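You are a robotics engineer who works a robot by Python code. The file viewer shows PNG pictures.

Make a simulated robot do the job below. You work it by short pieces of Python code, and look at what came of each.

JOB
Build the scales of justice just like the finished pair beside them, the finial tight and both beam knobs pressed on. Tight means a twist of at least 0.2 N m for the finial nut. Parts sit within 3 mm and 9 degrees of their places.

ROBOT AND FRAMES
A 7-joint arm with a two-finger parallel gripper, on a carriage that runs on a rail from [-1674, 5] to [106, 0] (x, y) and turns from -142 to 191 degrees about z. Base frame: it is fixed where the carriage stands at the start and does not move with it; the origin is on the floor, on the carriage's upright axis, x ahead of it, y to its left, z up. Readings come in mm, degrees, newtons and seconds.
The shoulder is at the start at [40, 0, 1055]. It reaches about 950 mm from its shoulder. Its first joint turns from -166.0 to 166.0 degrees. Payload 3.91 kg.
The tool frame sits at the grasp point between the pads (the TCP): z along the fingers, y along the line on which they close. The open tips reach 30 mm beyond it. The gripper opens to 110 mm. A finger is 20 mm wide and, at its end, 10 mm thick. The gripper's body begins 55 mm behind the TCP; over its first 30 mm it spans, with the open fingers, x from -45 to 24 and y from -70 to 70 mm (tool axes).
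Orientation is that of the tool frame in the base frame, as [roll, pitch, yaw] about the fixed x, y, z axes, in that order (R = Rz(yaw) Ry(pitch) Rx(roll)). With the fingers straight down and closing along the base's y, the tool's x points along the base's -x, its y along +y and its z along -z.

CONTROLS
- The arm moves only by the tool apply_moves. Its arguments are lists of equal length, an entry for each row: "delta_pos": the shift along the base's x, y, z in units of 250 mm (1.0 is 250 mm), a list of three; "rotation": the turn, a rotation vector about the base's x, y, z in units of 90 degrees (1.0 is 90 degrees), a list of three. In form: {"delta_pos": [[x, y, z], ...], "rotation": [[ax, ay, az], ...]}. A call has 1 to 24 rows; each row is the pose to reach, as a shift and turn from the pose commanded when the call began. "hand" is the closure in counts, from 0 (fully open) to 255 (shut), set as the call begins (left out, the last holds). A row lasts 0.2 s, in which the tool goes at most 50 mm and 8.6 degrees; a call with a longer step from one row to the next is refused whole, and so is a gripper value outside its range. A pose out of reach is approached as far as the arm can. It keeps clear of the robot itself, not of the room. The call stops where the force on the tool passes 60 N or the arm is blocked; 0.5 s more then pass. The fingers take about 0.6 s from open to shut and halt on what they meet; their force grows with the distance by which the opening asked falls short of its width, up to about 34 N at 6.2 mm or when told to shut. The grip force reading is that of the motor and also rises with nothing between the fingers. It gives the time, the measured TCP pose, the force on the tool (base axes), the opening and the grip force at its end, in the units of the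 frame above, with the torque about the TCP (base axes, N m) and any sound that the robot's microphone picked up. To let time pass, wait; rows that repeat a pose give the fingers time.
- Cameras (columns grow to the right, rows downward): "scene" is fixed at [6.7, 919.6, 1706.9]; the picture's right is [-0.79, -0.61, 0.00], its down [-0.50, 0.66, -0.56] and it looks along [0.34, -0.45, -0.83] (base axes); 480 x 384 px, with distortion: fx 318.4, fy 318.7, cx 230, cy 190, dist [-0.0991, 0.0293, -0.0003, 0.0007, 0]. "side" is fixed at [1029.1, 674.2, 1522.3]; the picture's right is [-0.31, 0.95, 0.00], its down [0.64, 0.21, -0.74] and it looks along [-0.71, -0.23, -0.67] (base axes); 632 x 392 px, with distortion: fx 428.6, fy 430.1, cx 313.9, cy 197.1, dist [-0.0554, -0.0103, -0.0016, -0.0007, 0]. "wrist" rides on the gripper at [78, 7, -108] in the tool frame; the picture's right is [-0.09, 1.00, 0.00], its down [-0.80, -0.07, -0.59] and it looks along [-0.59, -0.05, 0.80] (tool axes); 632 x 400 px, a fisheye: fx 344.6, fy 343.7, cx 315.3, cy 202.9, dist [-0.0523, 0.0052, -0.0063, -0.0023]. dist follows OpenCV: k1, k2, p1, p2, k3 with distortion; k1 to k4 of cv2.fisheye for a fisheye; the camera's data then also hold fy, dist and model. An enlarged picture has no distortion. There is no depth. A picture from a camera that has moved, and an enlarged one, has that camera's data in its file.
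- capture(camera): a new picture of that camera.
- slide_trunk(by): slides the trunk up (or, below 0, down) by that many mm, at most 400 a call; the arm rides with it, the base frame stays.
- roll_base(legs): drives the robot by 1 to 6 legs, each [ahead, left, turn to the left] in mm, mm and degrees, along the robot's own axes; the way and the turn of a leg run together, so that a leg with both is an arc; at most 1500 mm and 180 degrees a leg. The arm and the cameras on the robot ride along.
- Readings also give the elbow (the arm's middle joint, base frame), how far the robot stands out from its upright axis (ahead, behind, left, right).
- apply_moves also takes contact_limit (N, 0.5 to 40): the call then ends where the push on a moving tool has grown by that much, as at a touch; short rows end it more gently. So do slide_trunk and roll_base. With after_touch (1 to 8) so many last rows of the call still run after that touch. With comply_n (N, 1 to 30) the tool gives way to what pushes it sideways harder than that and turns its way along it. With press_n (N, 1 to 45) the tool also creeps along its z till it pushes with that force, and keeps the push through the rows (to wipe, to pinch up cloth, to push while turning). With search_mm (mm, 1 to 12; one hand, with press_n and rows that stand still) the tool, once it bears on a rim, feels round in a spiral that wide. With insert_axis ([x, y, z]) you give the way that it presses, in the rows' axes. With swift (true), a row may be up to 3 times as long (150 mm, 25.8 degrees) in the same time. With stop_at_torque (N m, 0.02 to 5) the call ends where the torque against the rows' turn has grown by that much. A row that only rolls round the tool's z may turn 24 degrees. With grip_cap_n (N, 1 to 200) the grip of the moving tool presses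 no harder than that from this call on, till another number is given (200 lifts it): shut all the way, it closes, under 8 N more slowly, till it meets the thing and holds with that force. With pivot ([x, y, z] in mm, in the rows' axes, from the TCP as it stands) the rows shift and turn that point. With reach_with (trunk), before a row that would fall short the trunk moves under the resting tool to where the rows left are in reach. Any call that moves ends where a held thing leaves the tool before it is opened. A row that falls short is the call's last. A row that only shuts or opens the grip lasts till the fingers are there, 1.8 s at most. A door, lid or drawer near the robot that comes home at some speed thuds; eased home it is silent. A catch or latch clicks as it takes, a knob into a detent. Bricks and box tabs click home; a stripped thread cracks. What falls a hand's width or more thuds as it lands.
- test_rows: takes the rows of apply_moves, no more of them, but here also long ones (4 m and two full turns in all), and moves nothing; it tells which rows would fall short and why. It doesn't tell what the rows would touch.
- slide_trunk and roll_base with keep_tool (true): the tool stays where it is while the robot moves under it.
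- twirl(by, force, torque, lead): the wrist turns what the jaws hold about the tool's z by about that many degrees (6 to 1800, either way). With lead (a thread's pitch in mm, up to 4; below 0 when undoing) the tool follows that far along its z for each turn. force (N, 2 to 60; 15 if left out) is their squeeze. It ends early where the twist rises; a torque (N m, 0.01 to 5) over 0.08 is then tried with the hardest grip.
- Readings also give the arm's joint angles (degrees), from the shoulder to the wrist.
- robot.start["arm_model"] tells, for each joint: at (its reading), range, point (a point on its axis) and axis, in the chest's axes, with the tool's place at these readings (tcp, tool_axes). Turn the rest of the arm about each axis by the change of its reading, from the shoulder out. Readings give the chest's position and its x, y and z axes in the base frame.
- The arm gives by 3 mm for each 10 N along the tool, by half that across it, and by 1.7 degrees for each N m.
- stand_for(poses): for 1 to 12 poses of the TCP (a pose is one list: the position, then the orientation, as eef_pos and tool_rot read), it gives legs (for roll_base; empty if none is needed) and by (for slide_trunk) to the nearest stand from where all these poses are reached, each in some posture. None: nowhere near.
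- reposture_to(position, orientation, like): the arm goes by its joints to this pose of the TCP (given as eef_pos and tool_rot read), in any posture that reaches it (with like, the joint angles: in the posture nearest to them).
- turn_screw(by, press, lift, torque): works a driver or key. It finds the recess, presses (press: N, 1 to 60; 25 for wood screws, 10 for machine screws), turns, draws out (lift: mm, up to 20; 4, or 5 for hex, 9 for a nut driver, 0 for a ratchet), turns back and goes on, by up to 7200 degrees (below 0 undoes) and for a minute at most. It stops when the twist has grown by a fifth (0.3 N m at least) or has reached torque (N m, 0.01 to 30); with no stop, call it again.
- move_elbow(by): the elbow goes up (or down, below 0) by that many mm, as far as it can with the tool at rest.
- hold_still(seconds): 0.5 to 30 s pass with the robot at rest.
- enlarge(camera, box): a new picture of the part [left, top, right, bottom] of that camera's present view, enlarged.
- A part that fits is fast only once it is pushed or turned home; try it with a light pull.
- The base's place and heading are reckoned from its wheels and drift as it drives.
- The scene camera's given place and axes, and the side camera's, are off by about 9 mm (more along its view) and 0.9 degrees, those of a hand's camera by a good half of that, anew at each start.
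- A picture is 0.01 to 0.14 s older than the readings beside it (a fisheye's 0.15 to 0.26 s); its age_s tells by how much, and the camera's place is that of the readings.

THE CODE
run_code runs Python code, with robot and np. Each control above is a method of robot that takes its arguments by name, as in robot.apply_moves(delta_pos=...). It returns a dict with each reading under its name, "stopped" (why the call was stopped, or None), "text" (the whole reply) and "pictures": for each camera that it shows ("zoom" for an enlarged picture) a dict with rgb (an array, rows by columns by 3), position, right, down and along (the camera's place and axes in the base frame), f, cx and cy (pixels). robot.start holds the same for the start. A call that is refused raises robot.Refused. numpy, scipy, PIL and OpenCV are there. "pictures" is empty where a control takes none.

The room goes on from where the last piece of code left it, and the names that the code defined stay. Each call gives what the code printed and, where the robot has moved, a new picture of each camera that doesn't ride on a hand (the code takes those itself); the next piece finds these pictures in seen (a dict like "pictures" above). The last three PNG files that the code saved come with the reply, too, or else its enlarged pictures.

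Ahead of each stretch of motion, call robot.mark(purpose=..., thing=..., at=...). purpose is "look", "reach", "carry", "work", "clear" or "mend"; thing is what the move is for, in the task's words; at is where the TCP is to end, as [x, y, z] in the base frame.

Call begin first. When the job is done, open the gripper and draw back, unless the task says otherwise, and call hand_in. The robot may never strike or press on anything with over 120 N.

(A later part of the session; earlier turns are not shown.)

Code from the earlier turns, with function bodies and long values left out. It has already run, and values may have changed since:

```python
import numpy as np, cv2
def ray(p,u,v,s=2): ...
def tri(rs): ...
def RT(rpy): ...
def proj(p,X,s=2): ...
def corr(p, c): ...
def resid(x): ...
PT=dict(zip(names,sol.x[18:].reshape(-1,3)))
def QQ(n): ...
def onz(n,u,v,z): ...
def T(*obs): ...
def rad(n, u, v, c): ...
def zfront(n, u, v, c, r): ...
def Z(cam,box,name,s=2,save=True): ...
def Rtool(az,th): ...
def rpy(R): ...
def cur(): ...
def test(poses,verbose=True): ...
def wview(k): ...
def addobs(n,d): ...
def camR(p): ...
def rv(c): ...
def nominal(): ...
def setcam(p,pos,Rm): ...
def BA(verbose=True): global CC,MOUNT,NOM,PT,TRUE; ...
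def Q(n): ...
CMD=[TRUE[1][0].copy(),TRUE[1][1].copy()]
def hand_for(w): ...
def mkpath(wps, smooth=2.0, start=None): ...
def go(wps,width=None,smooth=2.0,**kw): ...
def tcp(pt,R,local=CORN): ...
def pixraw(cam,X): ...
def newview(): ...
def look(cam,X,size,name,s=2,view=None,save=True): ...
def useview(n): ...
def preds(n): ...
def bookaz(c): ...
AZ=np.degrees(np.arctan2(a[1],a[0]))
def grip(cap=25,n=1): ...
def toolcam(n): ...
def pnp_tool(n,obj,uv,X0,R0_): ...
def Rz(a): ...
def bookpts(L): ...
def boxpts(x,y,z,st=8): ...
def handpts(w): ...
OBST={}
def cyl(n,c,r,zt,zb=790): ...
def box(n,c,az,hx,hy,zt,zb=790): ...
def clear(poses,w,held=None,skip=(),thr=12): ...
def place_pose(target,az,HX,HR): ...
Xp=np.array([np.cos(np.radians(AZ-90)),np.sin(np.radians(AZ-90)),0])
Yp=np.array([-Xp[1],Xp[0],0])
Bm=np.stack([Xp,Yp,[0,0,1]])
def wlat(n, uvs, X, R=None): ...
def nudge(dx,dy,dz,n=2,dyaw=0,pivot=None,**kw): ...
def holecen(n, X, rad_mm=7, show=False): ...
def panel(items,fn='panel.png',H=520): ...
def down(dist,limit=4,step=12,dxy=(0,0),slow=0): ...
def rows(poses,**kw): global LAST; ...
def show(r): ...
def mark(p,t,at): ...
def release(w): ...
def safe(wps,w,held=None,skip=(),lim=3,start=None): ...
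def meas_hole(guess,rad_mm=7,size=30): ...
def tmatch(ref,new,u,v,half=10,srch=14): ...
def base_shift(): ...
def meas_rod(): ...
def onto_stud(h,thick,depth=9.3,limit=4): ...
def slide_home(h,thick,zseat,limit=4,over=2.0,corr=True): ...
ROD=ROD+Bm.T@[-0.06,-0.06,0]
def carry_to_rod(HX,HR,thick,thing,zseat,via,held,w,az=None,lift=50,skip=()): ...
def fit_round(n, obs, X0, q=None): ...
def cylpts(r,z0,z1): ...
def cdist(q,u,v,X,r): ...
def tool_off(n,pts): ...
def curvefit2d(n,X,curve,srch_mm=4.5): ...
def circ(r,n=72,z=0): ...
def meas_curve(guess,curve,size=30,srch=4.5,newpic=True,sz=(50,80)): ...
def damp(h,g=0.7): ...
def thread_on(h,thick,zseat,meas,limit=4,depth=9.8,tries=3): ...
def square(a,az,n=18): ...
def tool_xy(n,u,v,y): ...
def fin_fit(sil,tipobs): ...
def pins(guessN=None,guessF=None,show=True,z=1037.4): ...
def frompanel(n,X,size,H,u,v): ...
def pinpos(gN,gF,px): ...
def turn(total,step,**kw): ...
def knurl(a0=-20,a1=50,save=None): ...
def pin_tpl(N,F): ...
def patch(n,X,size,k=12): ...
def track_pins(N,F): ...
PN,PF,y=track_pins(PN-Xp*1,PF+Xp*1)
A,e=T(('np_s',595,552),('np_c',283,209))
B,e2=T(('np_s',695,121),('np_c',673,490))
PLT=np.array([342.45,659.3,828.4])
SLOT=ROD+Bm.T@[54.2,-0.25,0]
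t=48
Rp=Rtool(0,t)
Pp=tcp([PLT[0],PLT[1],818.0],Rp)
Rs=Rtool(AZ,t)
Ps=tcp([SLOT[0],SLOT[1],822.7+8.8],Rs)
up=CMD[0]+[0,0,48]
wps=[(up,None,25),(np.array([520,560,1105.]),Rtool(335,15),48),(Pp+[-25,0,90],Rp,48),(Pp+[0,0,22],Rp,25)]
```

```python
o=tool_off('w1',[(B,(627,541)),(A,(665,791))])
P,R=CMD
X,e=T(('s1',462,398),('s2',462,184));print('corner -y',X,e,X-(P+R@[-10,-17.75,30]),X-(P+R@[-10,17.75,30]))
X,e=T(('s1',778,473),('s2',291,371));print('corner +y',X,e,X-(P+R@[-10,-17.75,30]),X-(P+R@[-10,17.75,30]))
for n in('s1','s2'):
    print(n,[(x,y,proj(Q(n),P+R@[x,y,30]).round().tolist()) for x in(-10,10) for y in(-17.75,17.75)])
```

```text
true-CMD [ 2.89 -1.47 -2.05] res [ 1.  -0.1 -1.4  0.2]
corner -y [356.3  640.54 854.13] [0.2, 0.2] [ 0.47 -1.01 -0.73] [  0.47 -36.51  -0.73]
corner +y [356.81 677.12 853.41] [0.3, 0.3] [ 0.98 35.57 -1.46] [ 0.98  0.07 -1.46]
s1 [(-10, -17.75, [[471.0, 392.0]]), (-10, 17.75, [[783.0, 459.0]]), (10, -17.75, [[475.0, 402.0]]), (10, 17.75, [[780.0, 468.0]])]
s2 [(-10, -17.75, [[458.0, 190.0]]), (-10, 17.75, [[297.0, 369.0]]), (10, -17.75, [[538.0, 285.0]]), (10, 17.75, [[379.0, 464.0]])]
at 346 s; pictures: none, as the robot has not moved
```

```python
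CMD[0]=CMD[0]+[1.0,-1.0,-1.3]
r=go([(Pp,Rp,12)],width=16,smooth=1.0)
look('wrist',PLT+[0,0,-5],70,'w1',view=newview())
look('side',PLT+[0,0,-3],70,'s1')
```

```text
t 347.0 pos [329.3 658.6 845.2] -cmd [ 2.45 -0.7  -0.31] [ 0.13  0.2  -0.25] F [0.3, 0.4, 0.1] T [0.0, 0.0, -0.04] w 15.7 0.1 J [-46.4, 73.3, -29.4, 71.0, -28.9, 44.2, 114.8]
at 347 s; pictures: scene, side, w1.png, s1.png
```

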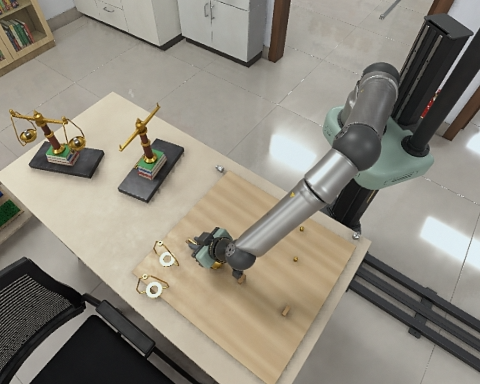

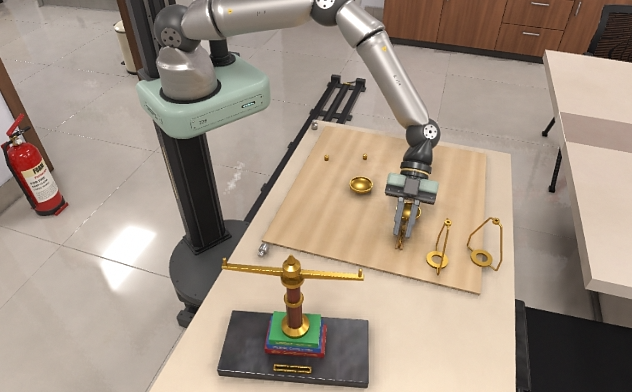

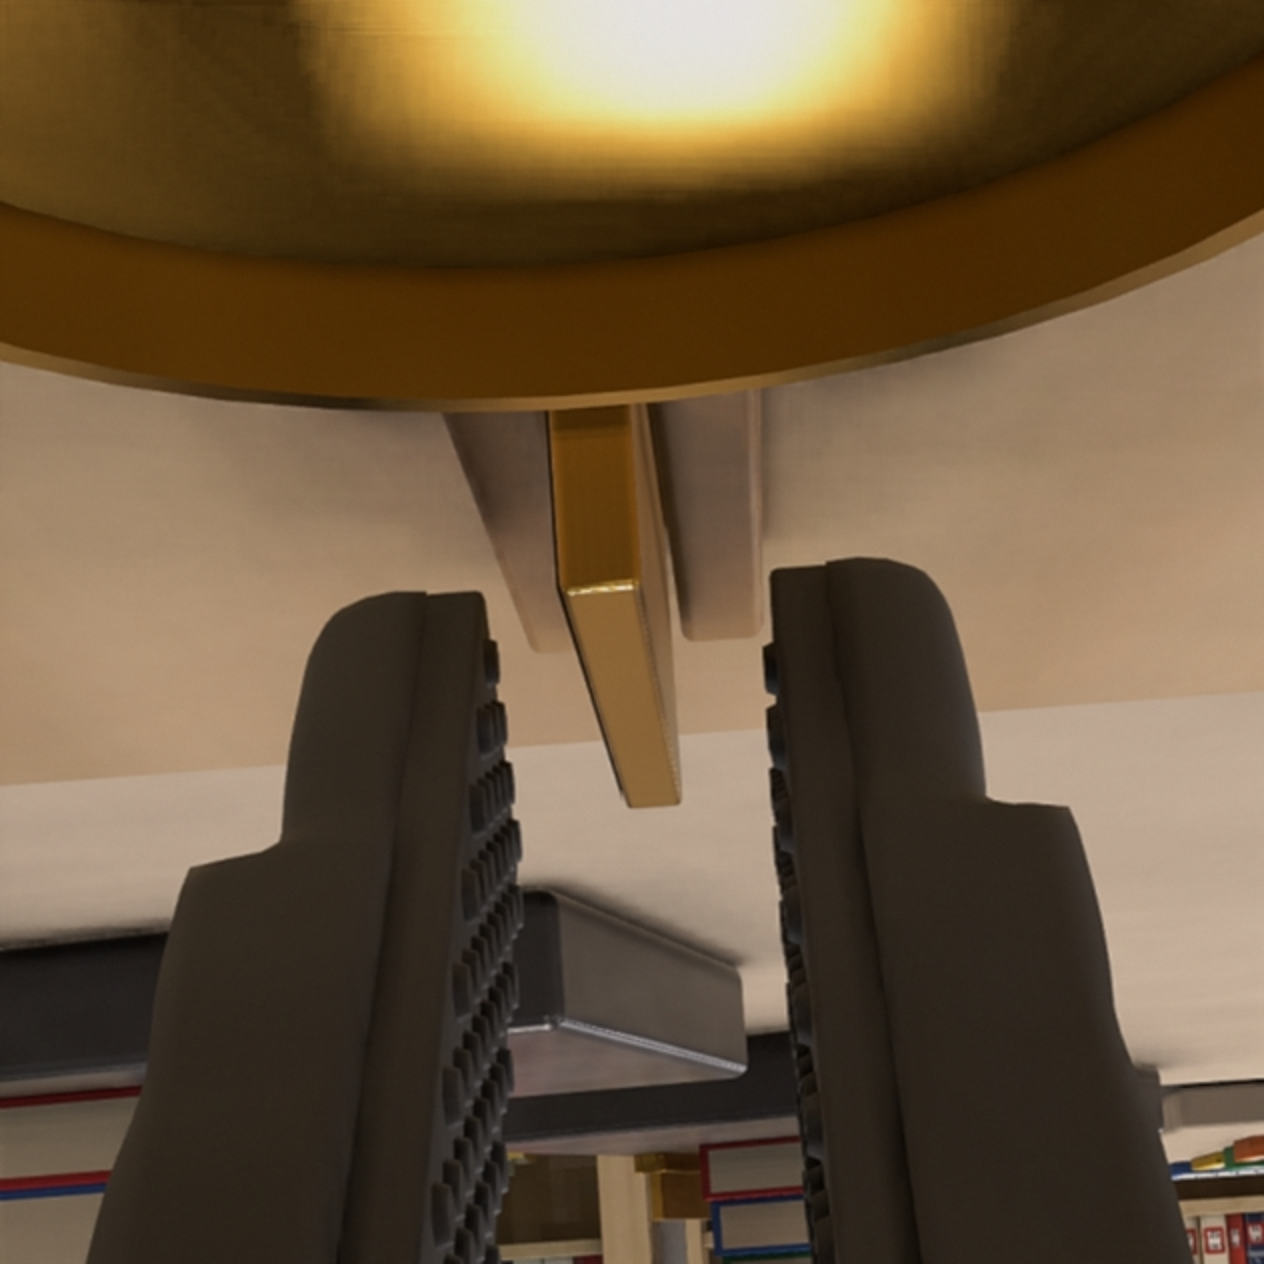

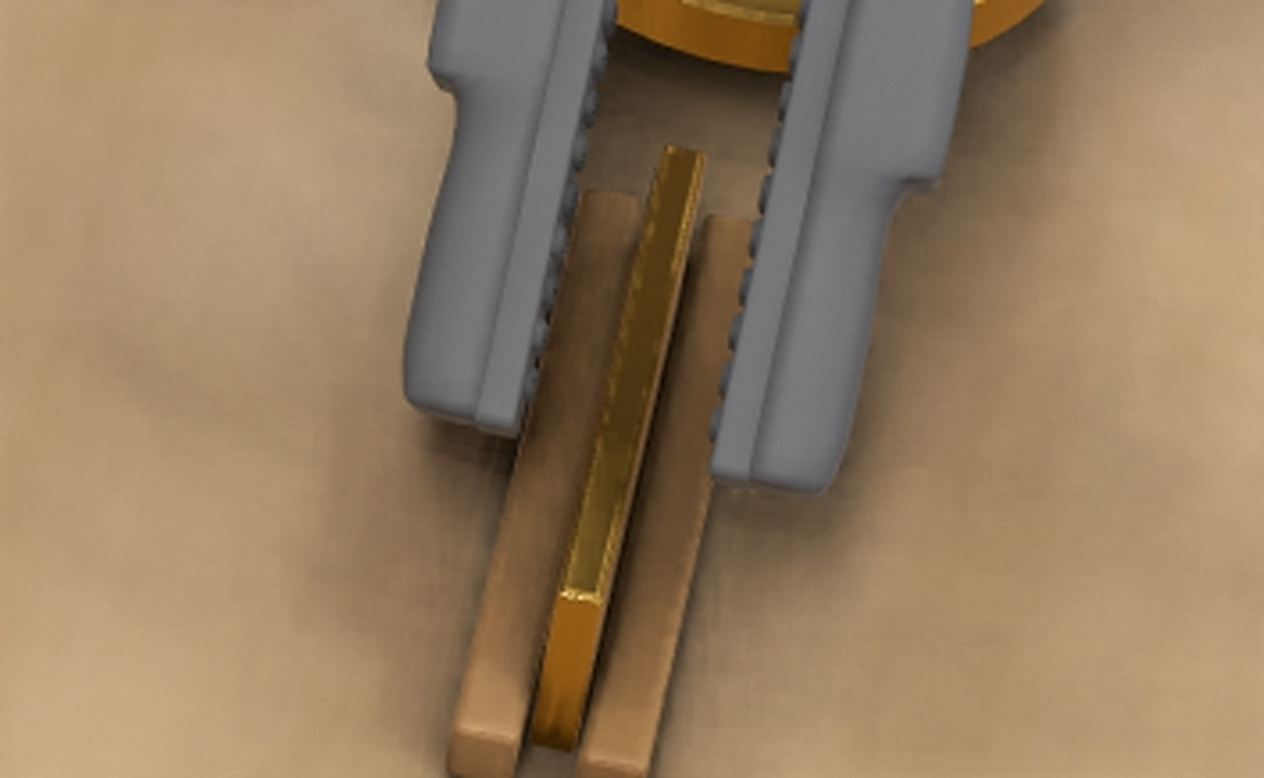

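```python
o=tool_off('w1',[(B,(603,588)),(A,(654,805))])
r=grip(25,3)
look('wrist',PLT+[0,0,-5],70,'w1',view=newview())
look('side',PLT+[0,0,-3],70,'s1');look('scene',PLT+[5,0,0],85,'s2')
```

```text
true-CMD [ 2.49 -0.04  1.17] res [ 0.3 -0.1 -0.4  0.1]
t 348.2 pos [329.4 658.5 845.3] -cmd [ 2.55 -0.8  -0.21] [ 0.13  0.2  -0.25] F [0.2, 0.1, -0.1] T [-0.02, 0.0, 0.0] w 2.7 21.2 J [-46.4, 73.3, -29.4, 71.1, -28.9, 44.2, 114.8] 
   >> ['mean force: [-0.21, 0.0, -0.09]']
at 348 s; pictures: scene, side, w1.png, s1.png, s2.png
```

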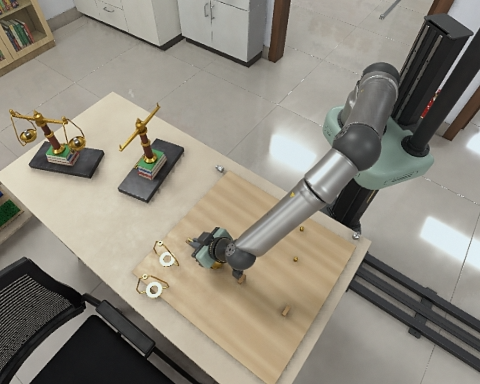

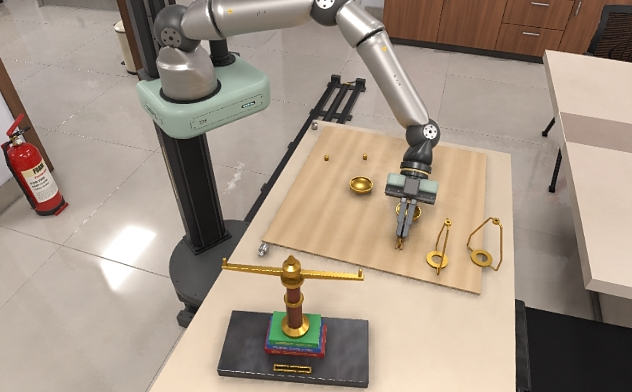

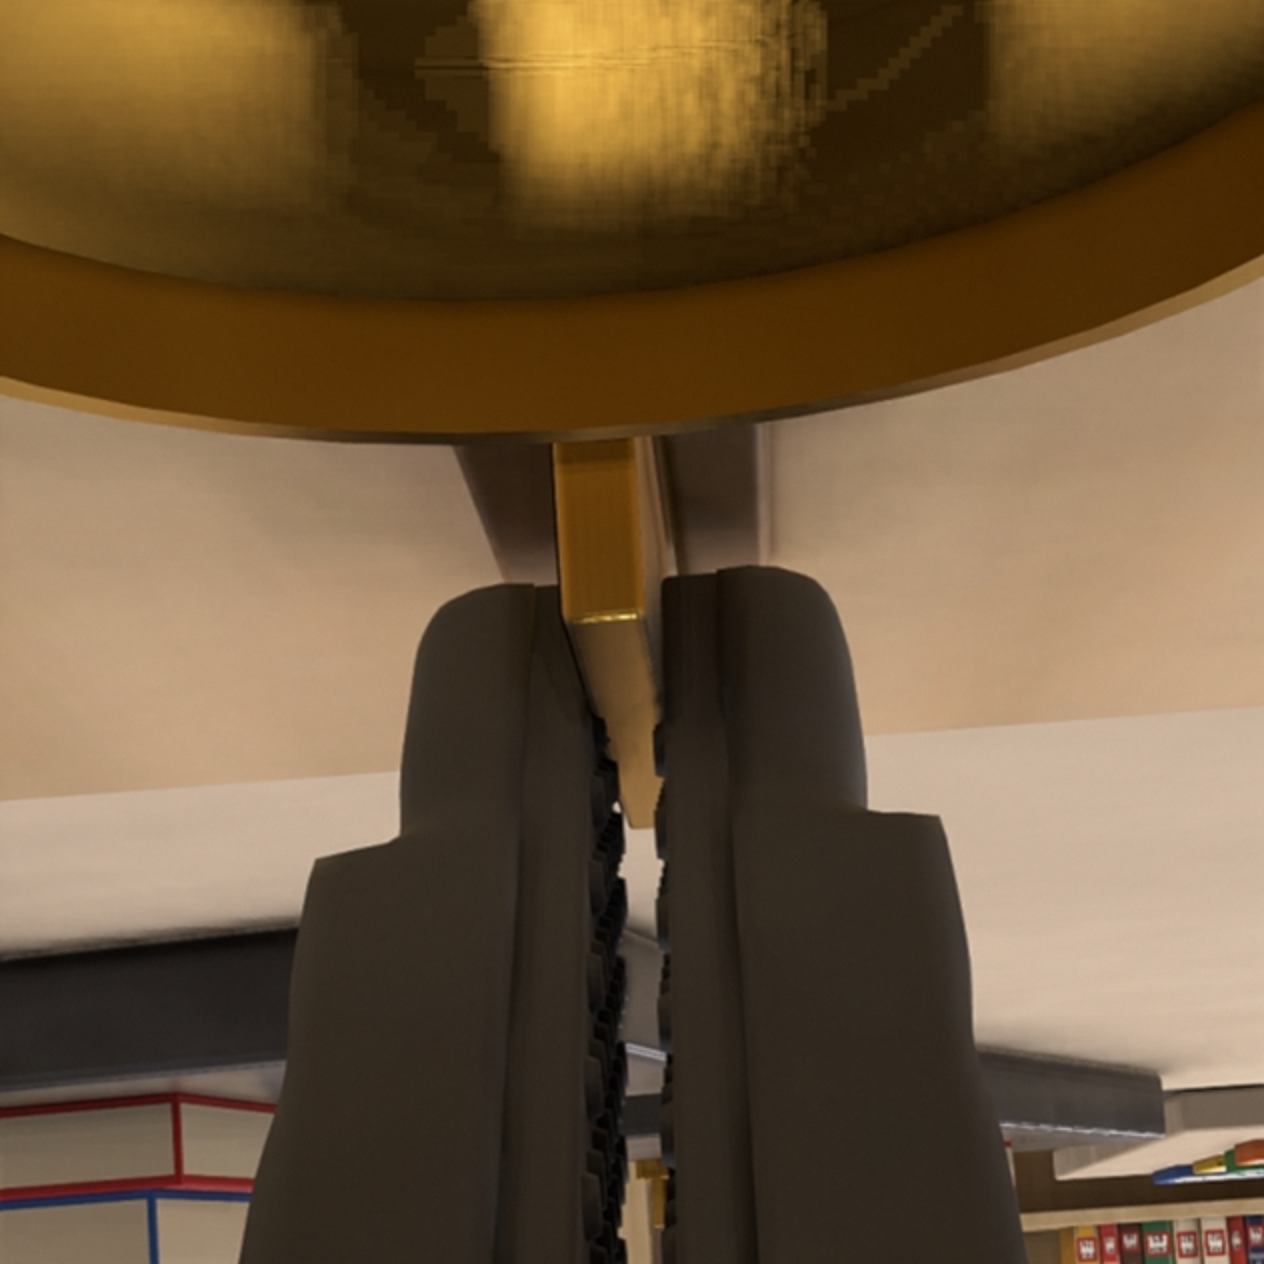

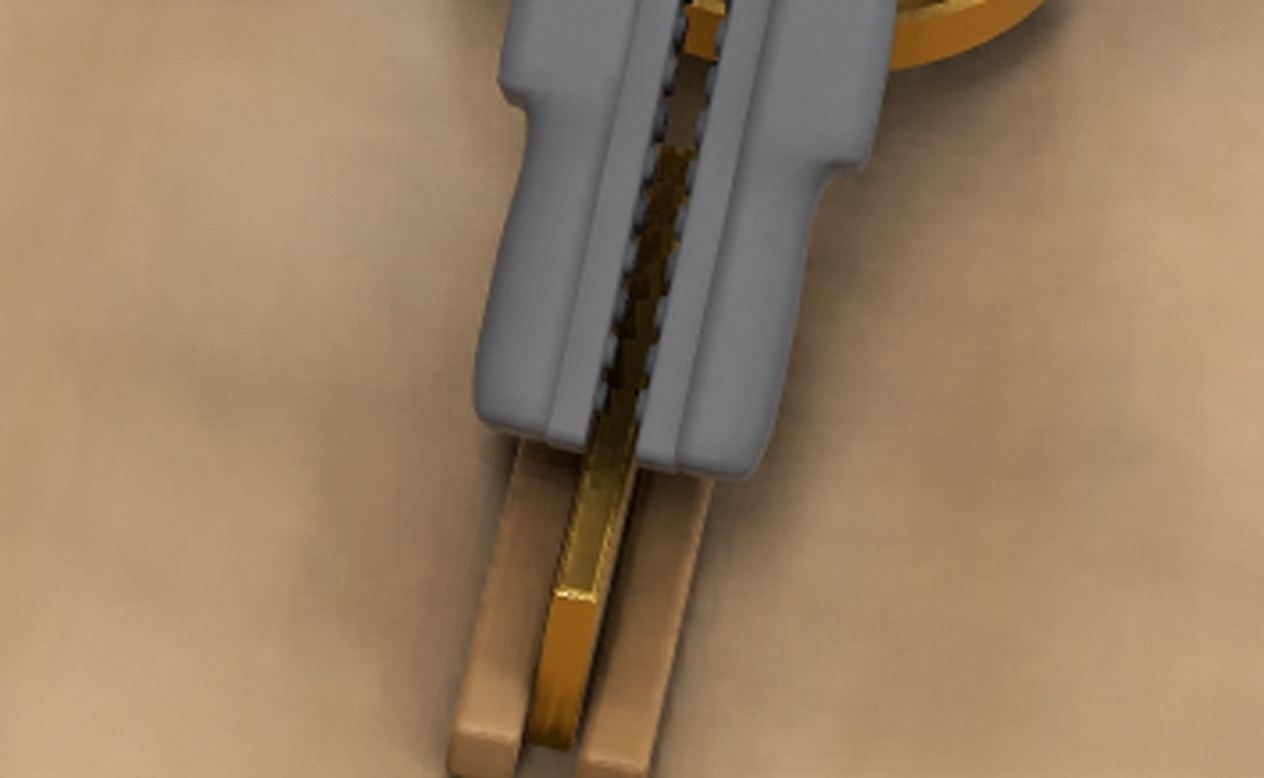

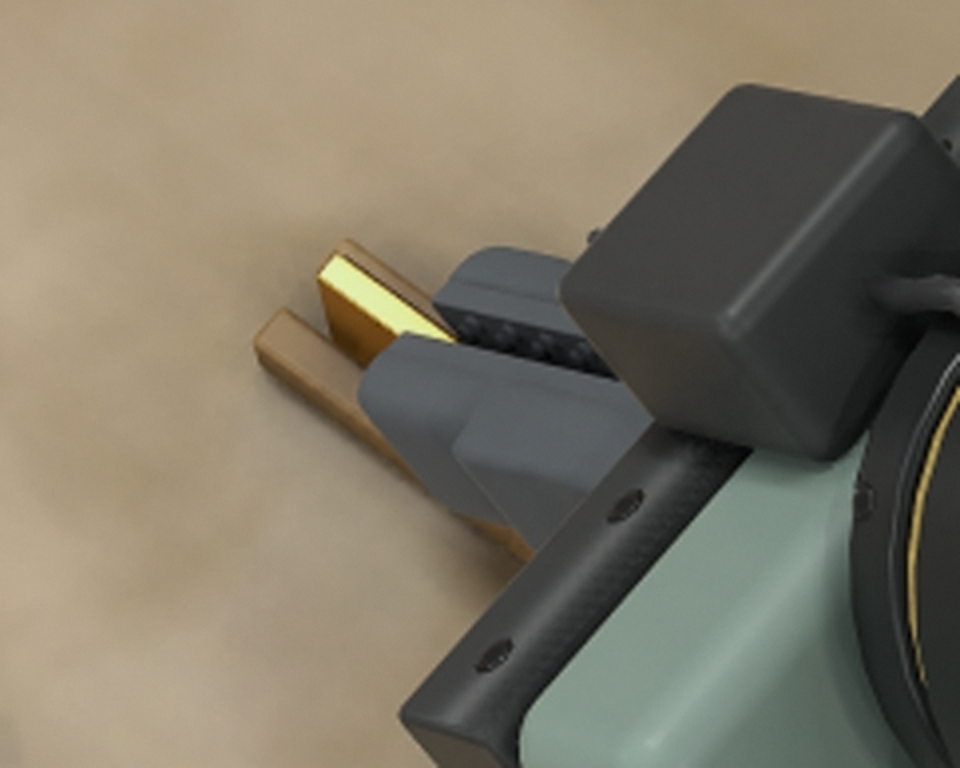

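```python
P,R=CMD[0].copy(),CMD[1].copy()
HXp=R.T@(np.array([342.45,659.0,809.2])-P);print(HXp)
heldp=(boxpts((-28.5,28.5),(-1.6,1.6),(0,19.2),5)+[342.45,659.0,809.2]-P)@R
Ps=SLOT-Rs@HXp
def Wp(x,y,z): return np.r_[(ROD+Bm.T@[x,y,0])[:2],z]
wps=[(P+[0,0,55],None,25),(np.array([480,510,930.]),Rtool(35,t),48),(Wp(20,-150,905),Rtool(85,t),45),(Wp(58,-95,890),Rs,35),(Ps+[0,0,16]+Xp*0.5,Rs,30)]
ok=safe(wps,3,heldp,skip=('plate',));print(ok)
test([(w[0],w[1] if w[1] is not None else CMD[1]) for w in wps])
if ok:
    mark('carry','nameplate',Ps)
    r=go(wps)
    del OBST['plate'];box('holder',[342.45,658.4],0,35,9,815)
    look('side',SLOT+[0,0,15],65,'s1');look('scene',SLOT+[0,0,20],110,'s2');look('wrist',SLOT+[0,0,12],80,'w1',view=newview())
```

```text
[16.54 -0.3  35.89]
clearance {'books': (6.3, 11, [-3.0, 1.0, 57.0]), 'slot': (10.1, 19, [36.0, -2.0, 15.0])} of 20
True
every row is in reach
t 352.6 pos [716.3 517.5 873.6] -cmd [ 1.45 -0.67 -1.41] [-0.48  0.31 -0.45] F [-0.1, -0.4, 0.0] T [0.03, -0.02, 0.0] w 2.7 21.1 J [7.4, 93.1, -71.6, 42.4, -54.1, -84.4, 75.9]
at 353 s; pictures: scene, side, s1.png, s2.png, w1.png
```

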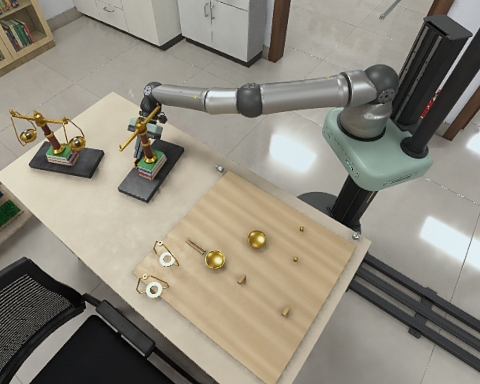

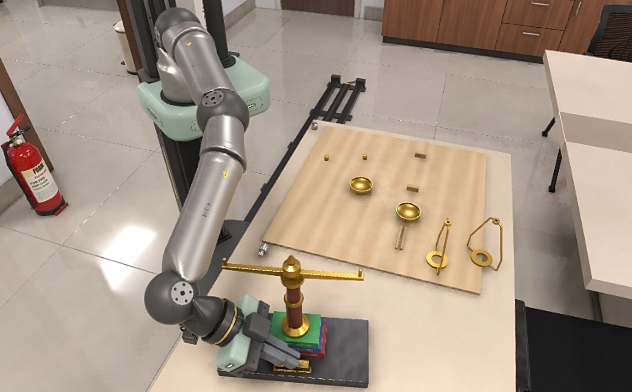

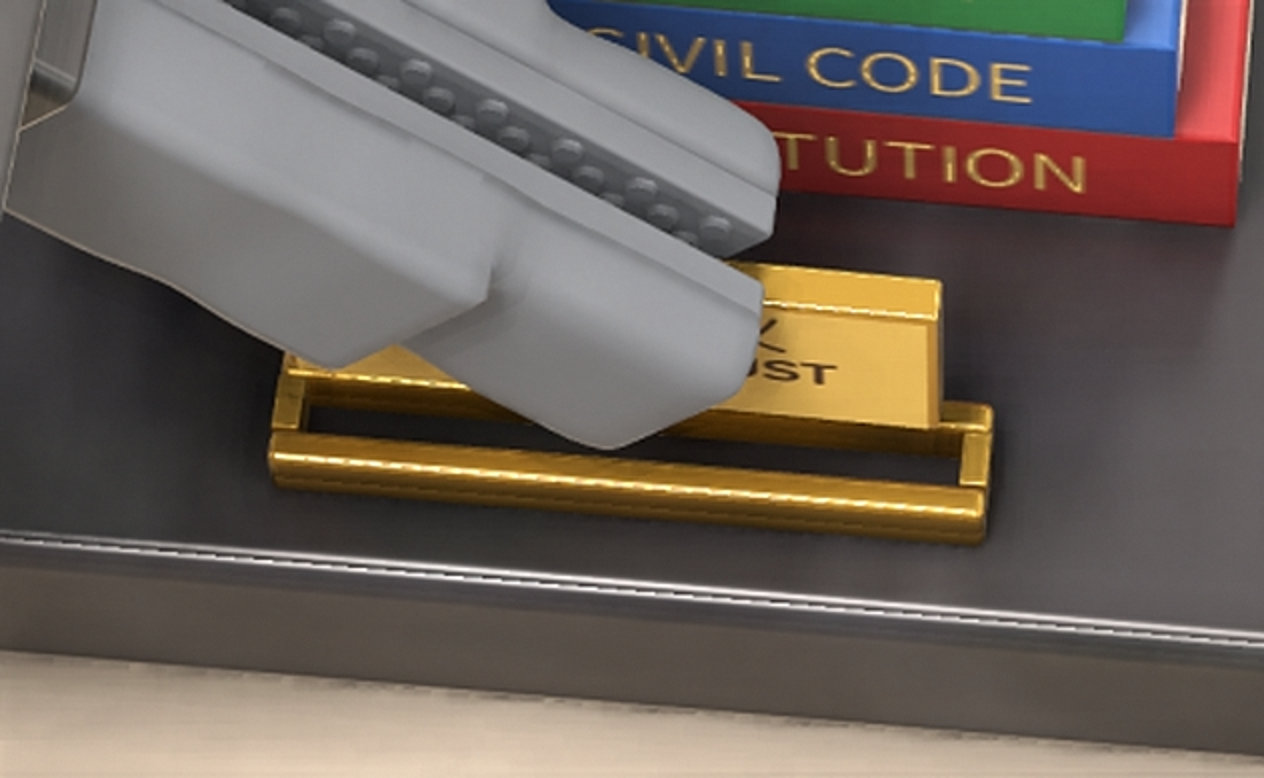

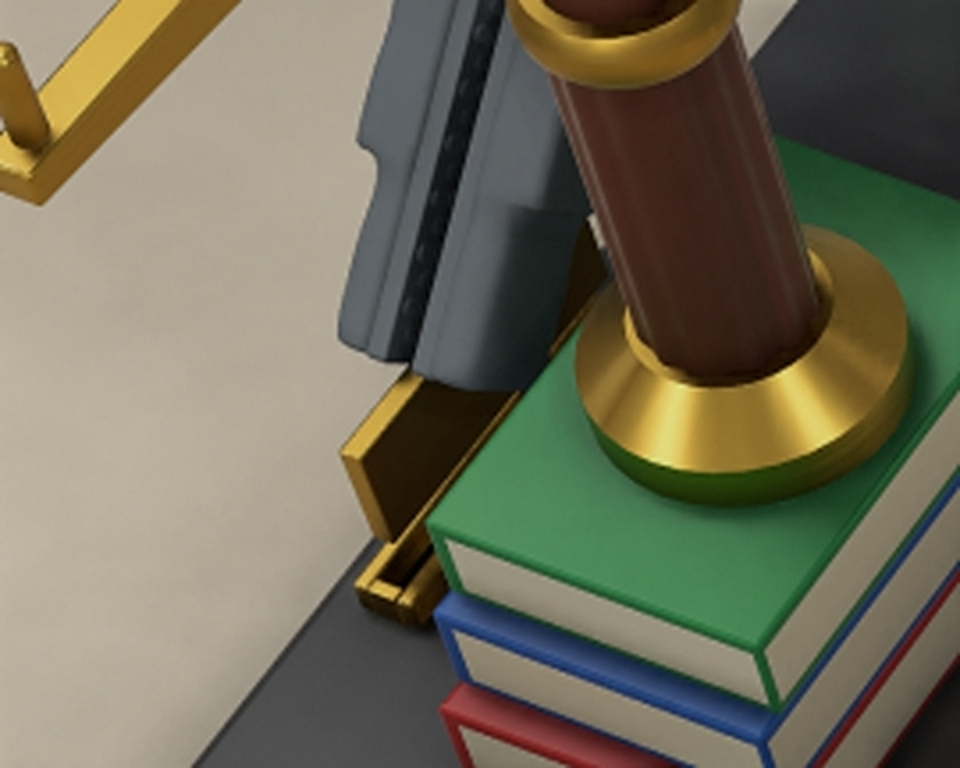

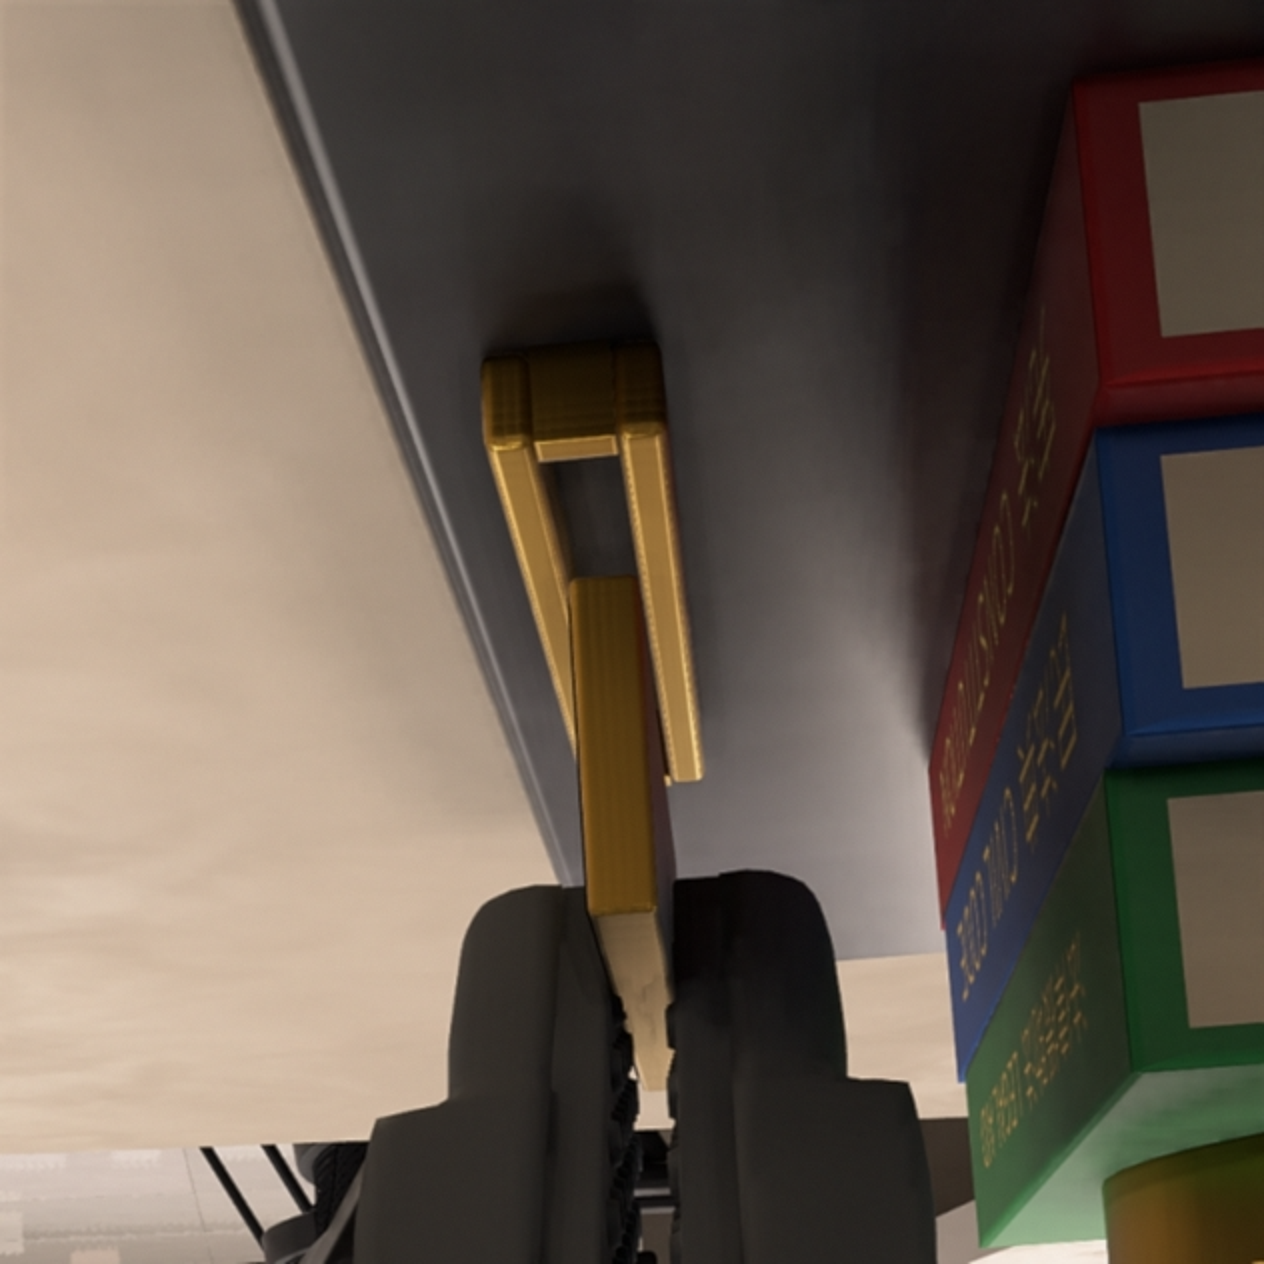

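```python
def L(X): return np.round(np.r_[(Bm@(X-ROD))[:2],X[2]],2)
for nm,a,b in[('top outer',(936,320),(342,455)),('top inner',(938,280),(359,461)),('bot outer',(933,430),(377,537)),('slot outer-in',(961,485),(377,578)),('slot inner-in',(965,433),(402,588))]:
    X,e=T(('s1',*a),('s2',*b));print(nm,L(X),e)
print('near bottom outer',L(onz('s1',285,372,838.0)),'near slot',L(onz('s1',301,430,828.5)),L(onz('s1',307,379,828.5)))
print('wrist slot near', L(onz('w1',579,459,828.5)),'far inner rail',L(onz('w1',688,781,828.5)),'near inner rail',L(onz('w1',642,434,828.5)))
P,R=CMD
print('plate near bottom (tool)',tool_xy('w1',604,577,0),tool_xy('w1',624,912,0))
for y in(-28.5,):
    for z in(0,19.2): print(proj(Q('w1'),P+R@HXp+Yp*y+[0,0,z]))
print(L(P+R@HXp))
```

```text
top outer [ 55.8   27.49 856.38] [0.0, 0.0]
top inner [ 52.52  27.51 856.83] [0.2, 0.2]
bot outer [ 55.94  26.98 836.73] [0.0, 0.0]
slot outer-in [ 56.85  29.3  829.01] [0.1, 0.1]
slot inner-in [ 52.24  29.32 829.14] [0.0, 0.0]
near bottom outer [ 56.15 -30.24 838.  ] near slot [ 56.67 -29.38 828.5 ] [ 51.97 -29.57 828.5 ]
wrist slot near [ 55.63 -24.36 828.5 ] far inner rail [ 51.12  38.29 828.5 ] near inner rail [ 51.73 -26.82 828.5 ]
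plate near bottom (tool) [36.21  0.   15.56] [22.26  0.    1.09]
[[599.57 592.8 ]]
[[620.18 920.64]]
[ 54.7   -0.25 838.7 ]
at 353 s; pictures: none, as the robot has not moved
```

```python
r=nudge(0.6,1.3,-6.0,n=3,dyaw=0.55,pivot=HXp)
look('side',SLOT+[0,0,12],65,'s1');look('scene',SLOT+[0,0,12]+Yp*20,70,'s2');look('wrist',SLOT+[0,0,10]-Yp*15,55,'w1',view=newview())
```

```text
t 353.6 pos [717.7 518.9 867.7] -cmd [ 2.4  -0.7  -1.31] [-0.13  0.59 -0.48] F [-1.1, -0.5, 0.5] T [-0.02, 0.01, 0.0] w 2.7 20.9 J [8.5, 93.8, -71.2, 40.3, -54.0, -84.0, 76.0]
at 354 s; pictures: scene, side, s1.png, s2.png, w1.png
```

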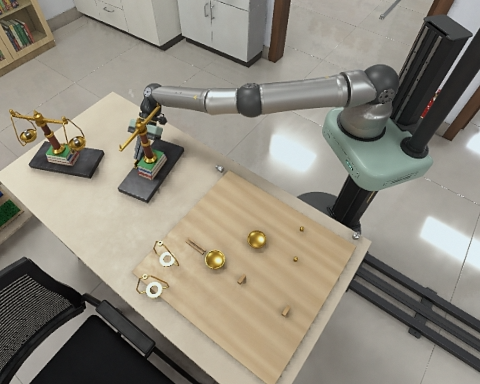

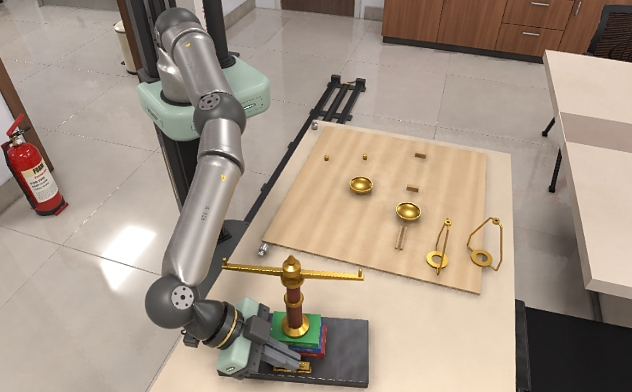

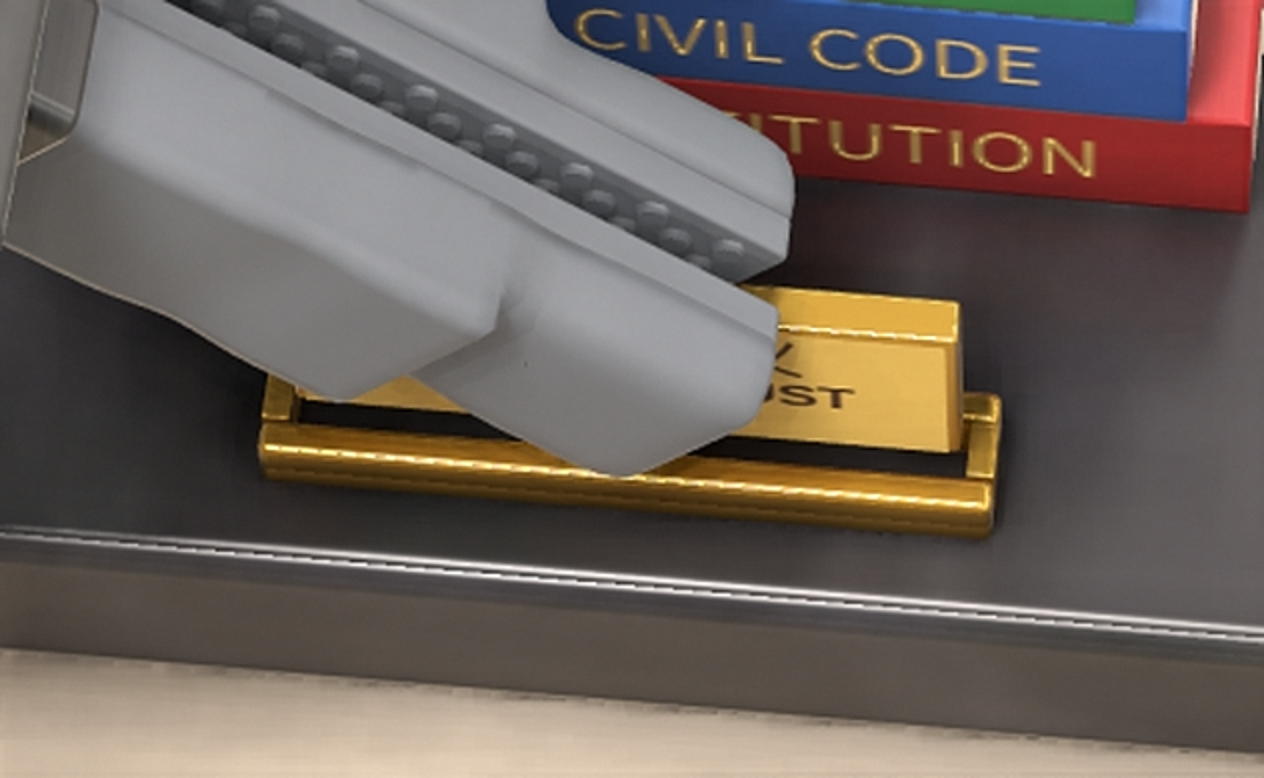

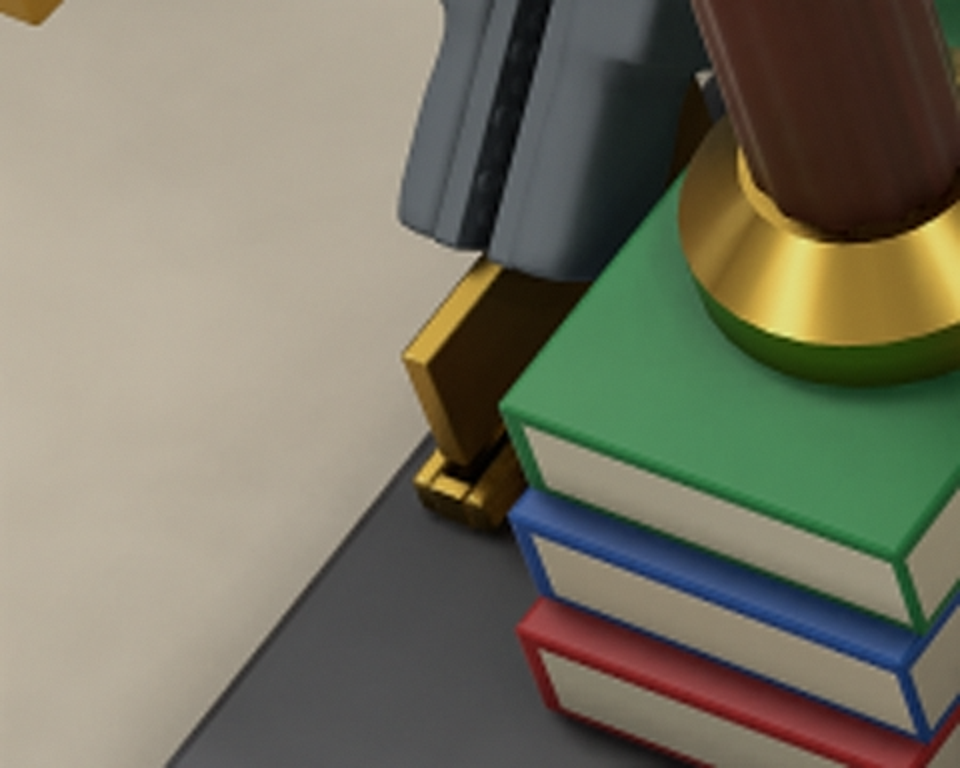

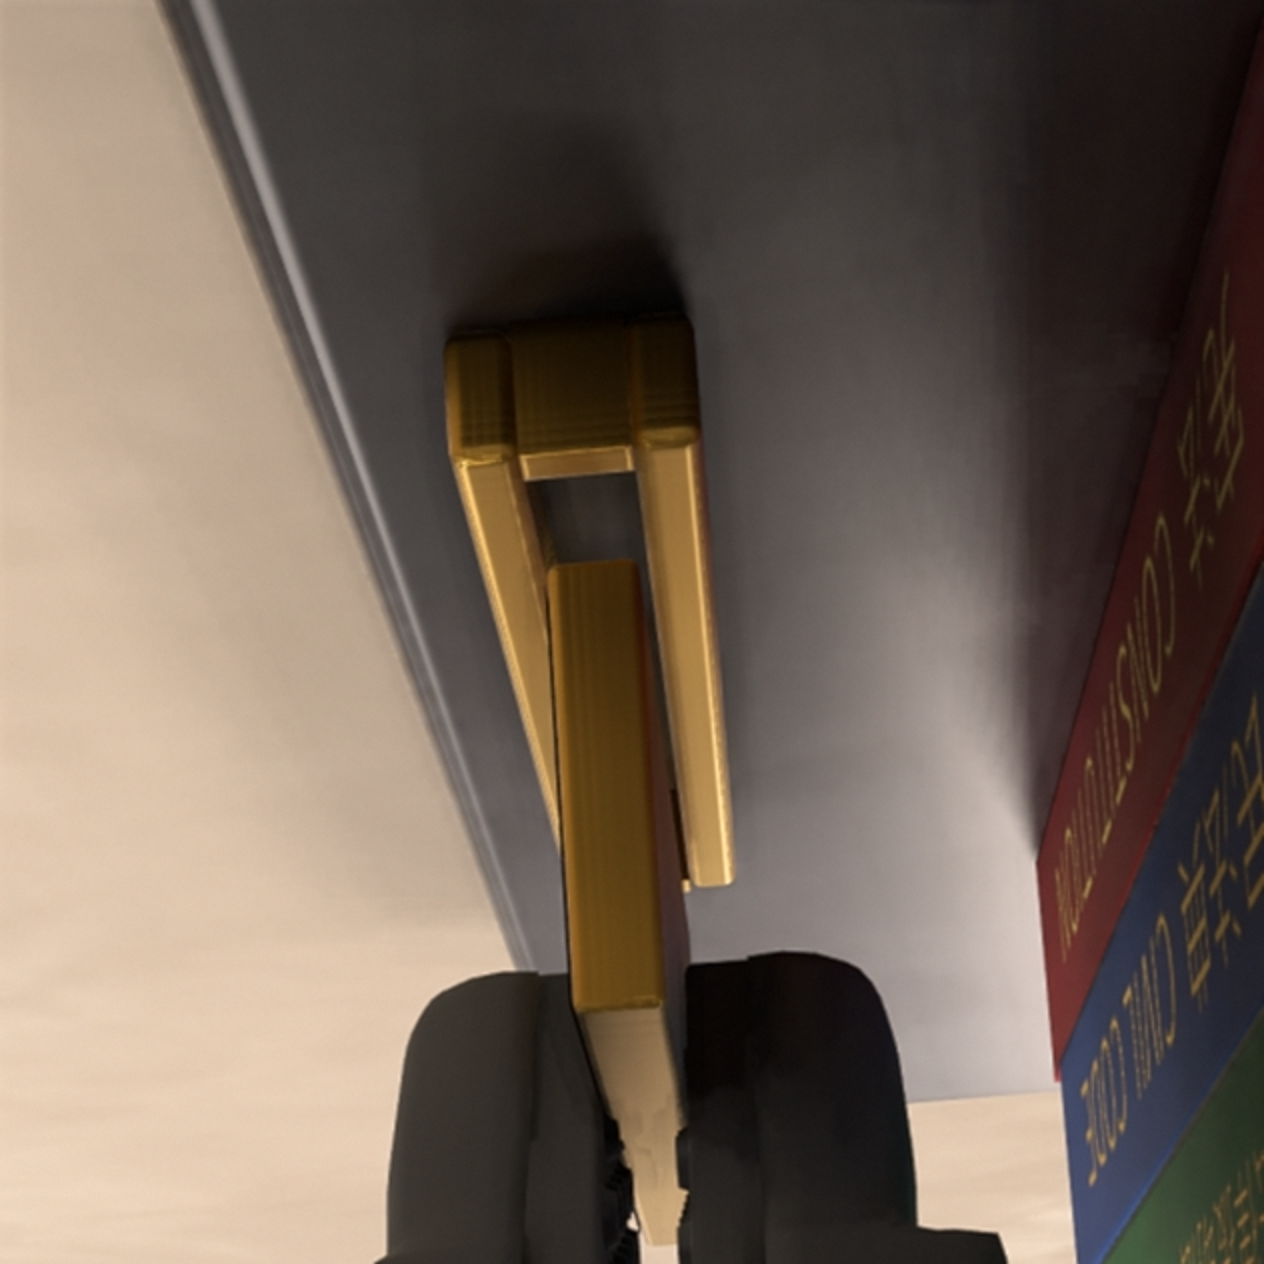

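```python
for nm,a,b in[('top outer',(956,343),(402,356)),('top inner',(959,302),(424,364)),('bot outer',(952,452),(447,461)),('slot outer-in',(967,475),(441,474))]:
    X,e=T(('s1',*a),('s2',*b));print(nm,L(X),e)
print('near bottom outer',L(onz('s1',297,398,831.3)),'near slot',L(onz('s1',293,421,829)))
```

```text
top outer [ 56.2   28.52 851.28] [0.1, 0.1]
top inner [ 52.79  28.54 851.57] [0.2, 0.2]
bot outer [ 55.83  28.1  830.79] [0.3, 0.3]
slot outer-in [ 56.7   29.27 828.87] [0.1, 0.1]
near bottom outer [ 55.95 -28.91 831.3 ] near slot [ 56.9  -29.26 829.  ]
at 354 s; pictures: none, as the robot has not moved
```

```python
r=down(10.0,limit=4,step=2.0,dxy=(0.1,0.4))
look('side',SLOT+[0,0,10],65,'s1');look('wrist',SLOT+[0,0,8]-Yp*15,55,'w1',view=newview())
```

```text
t 355.0 pos [715.9 519.2 858.2] -cmd [ 0.59 -0.81 -0.81] [-0.23  0.57 -0.38] F [0.5, 0.4, 3.1] T [-0.04, -0.02, 0.01] w 2.7 21.3 J [8.9, 94.6, -70.9, 39.3, -53.9, -83.2, 75.9] 
went 10.0 of 10.0
at 355 s; pictures: scene, side, s1.png, w1.png
```

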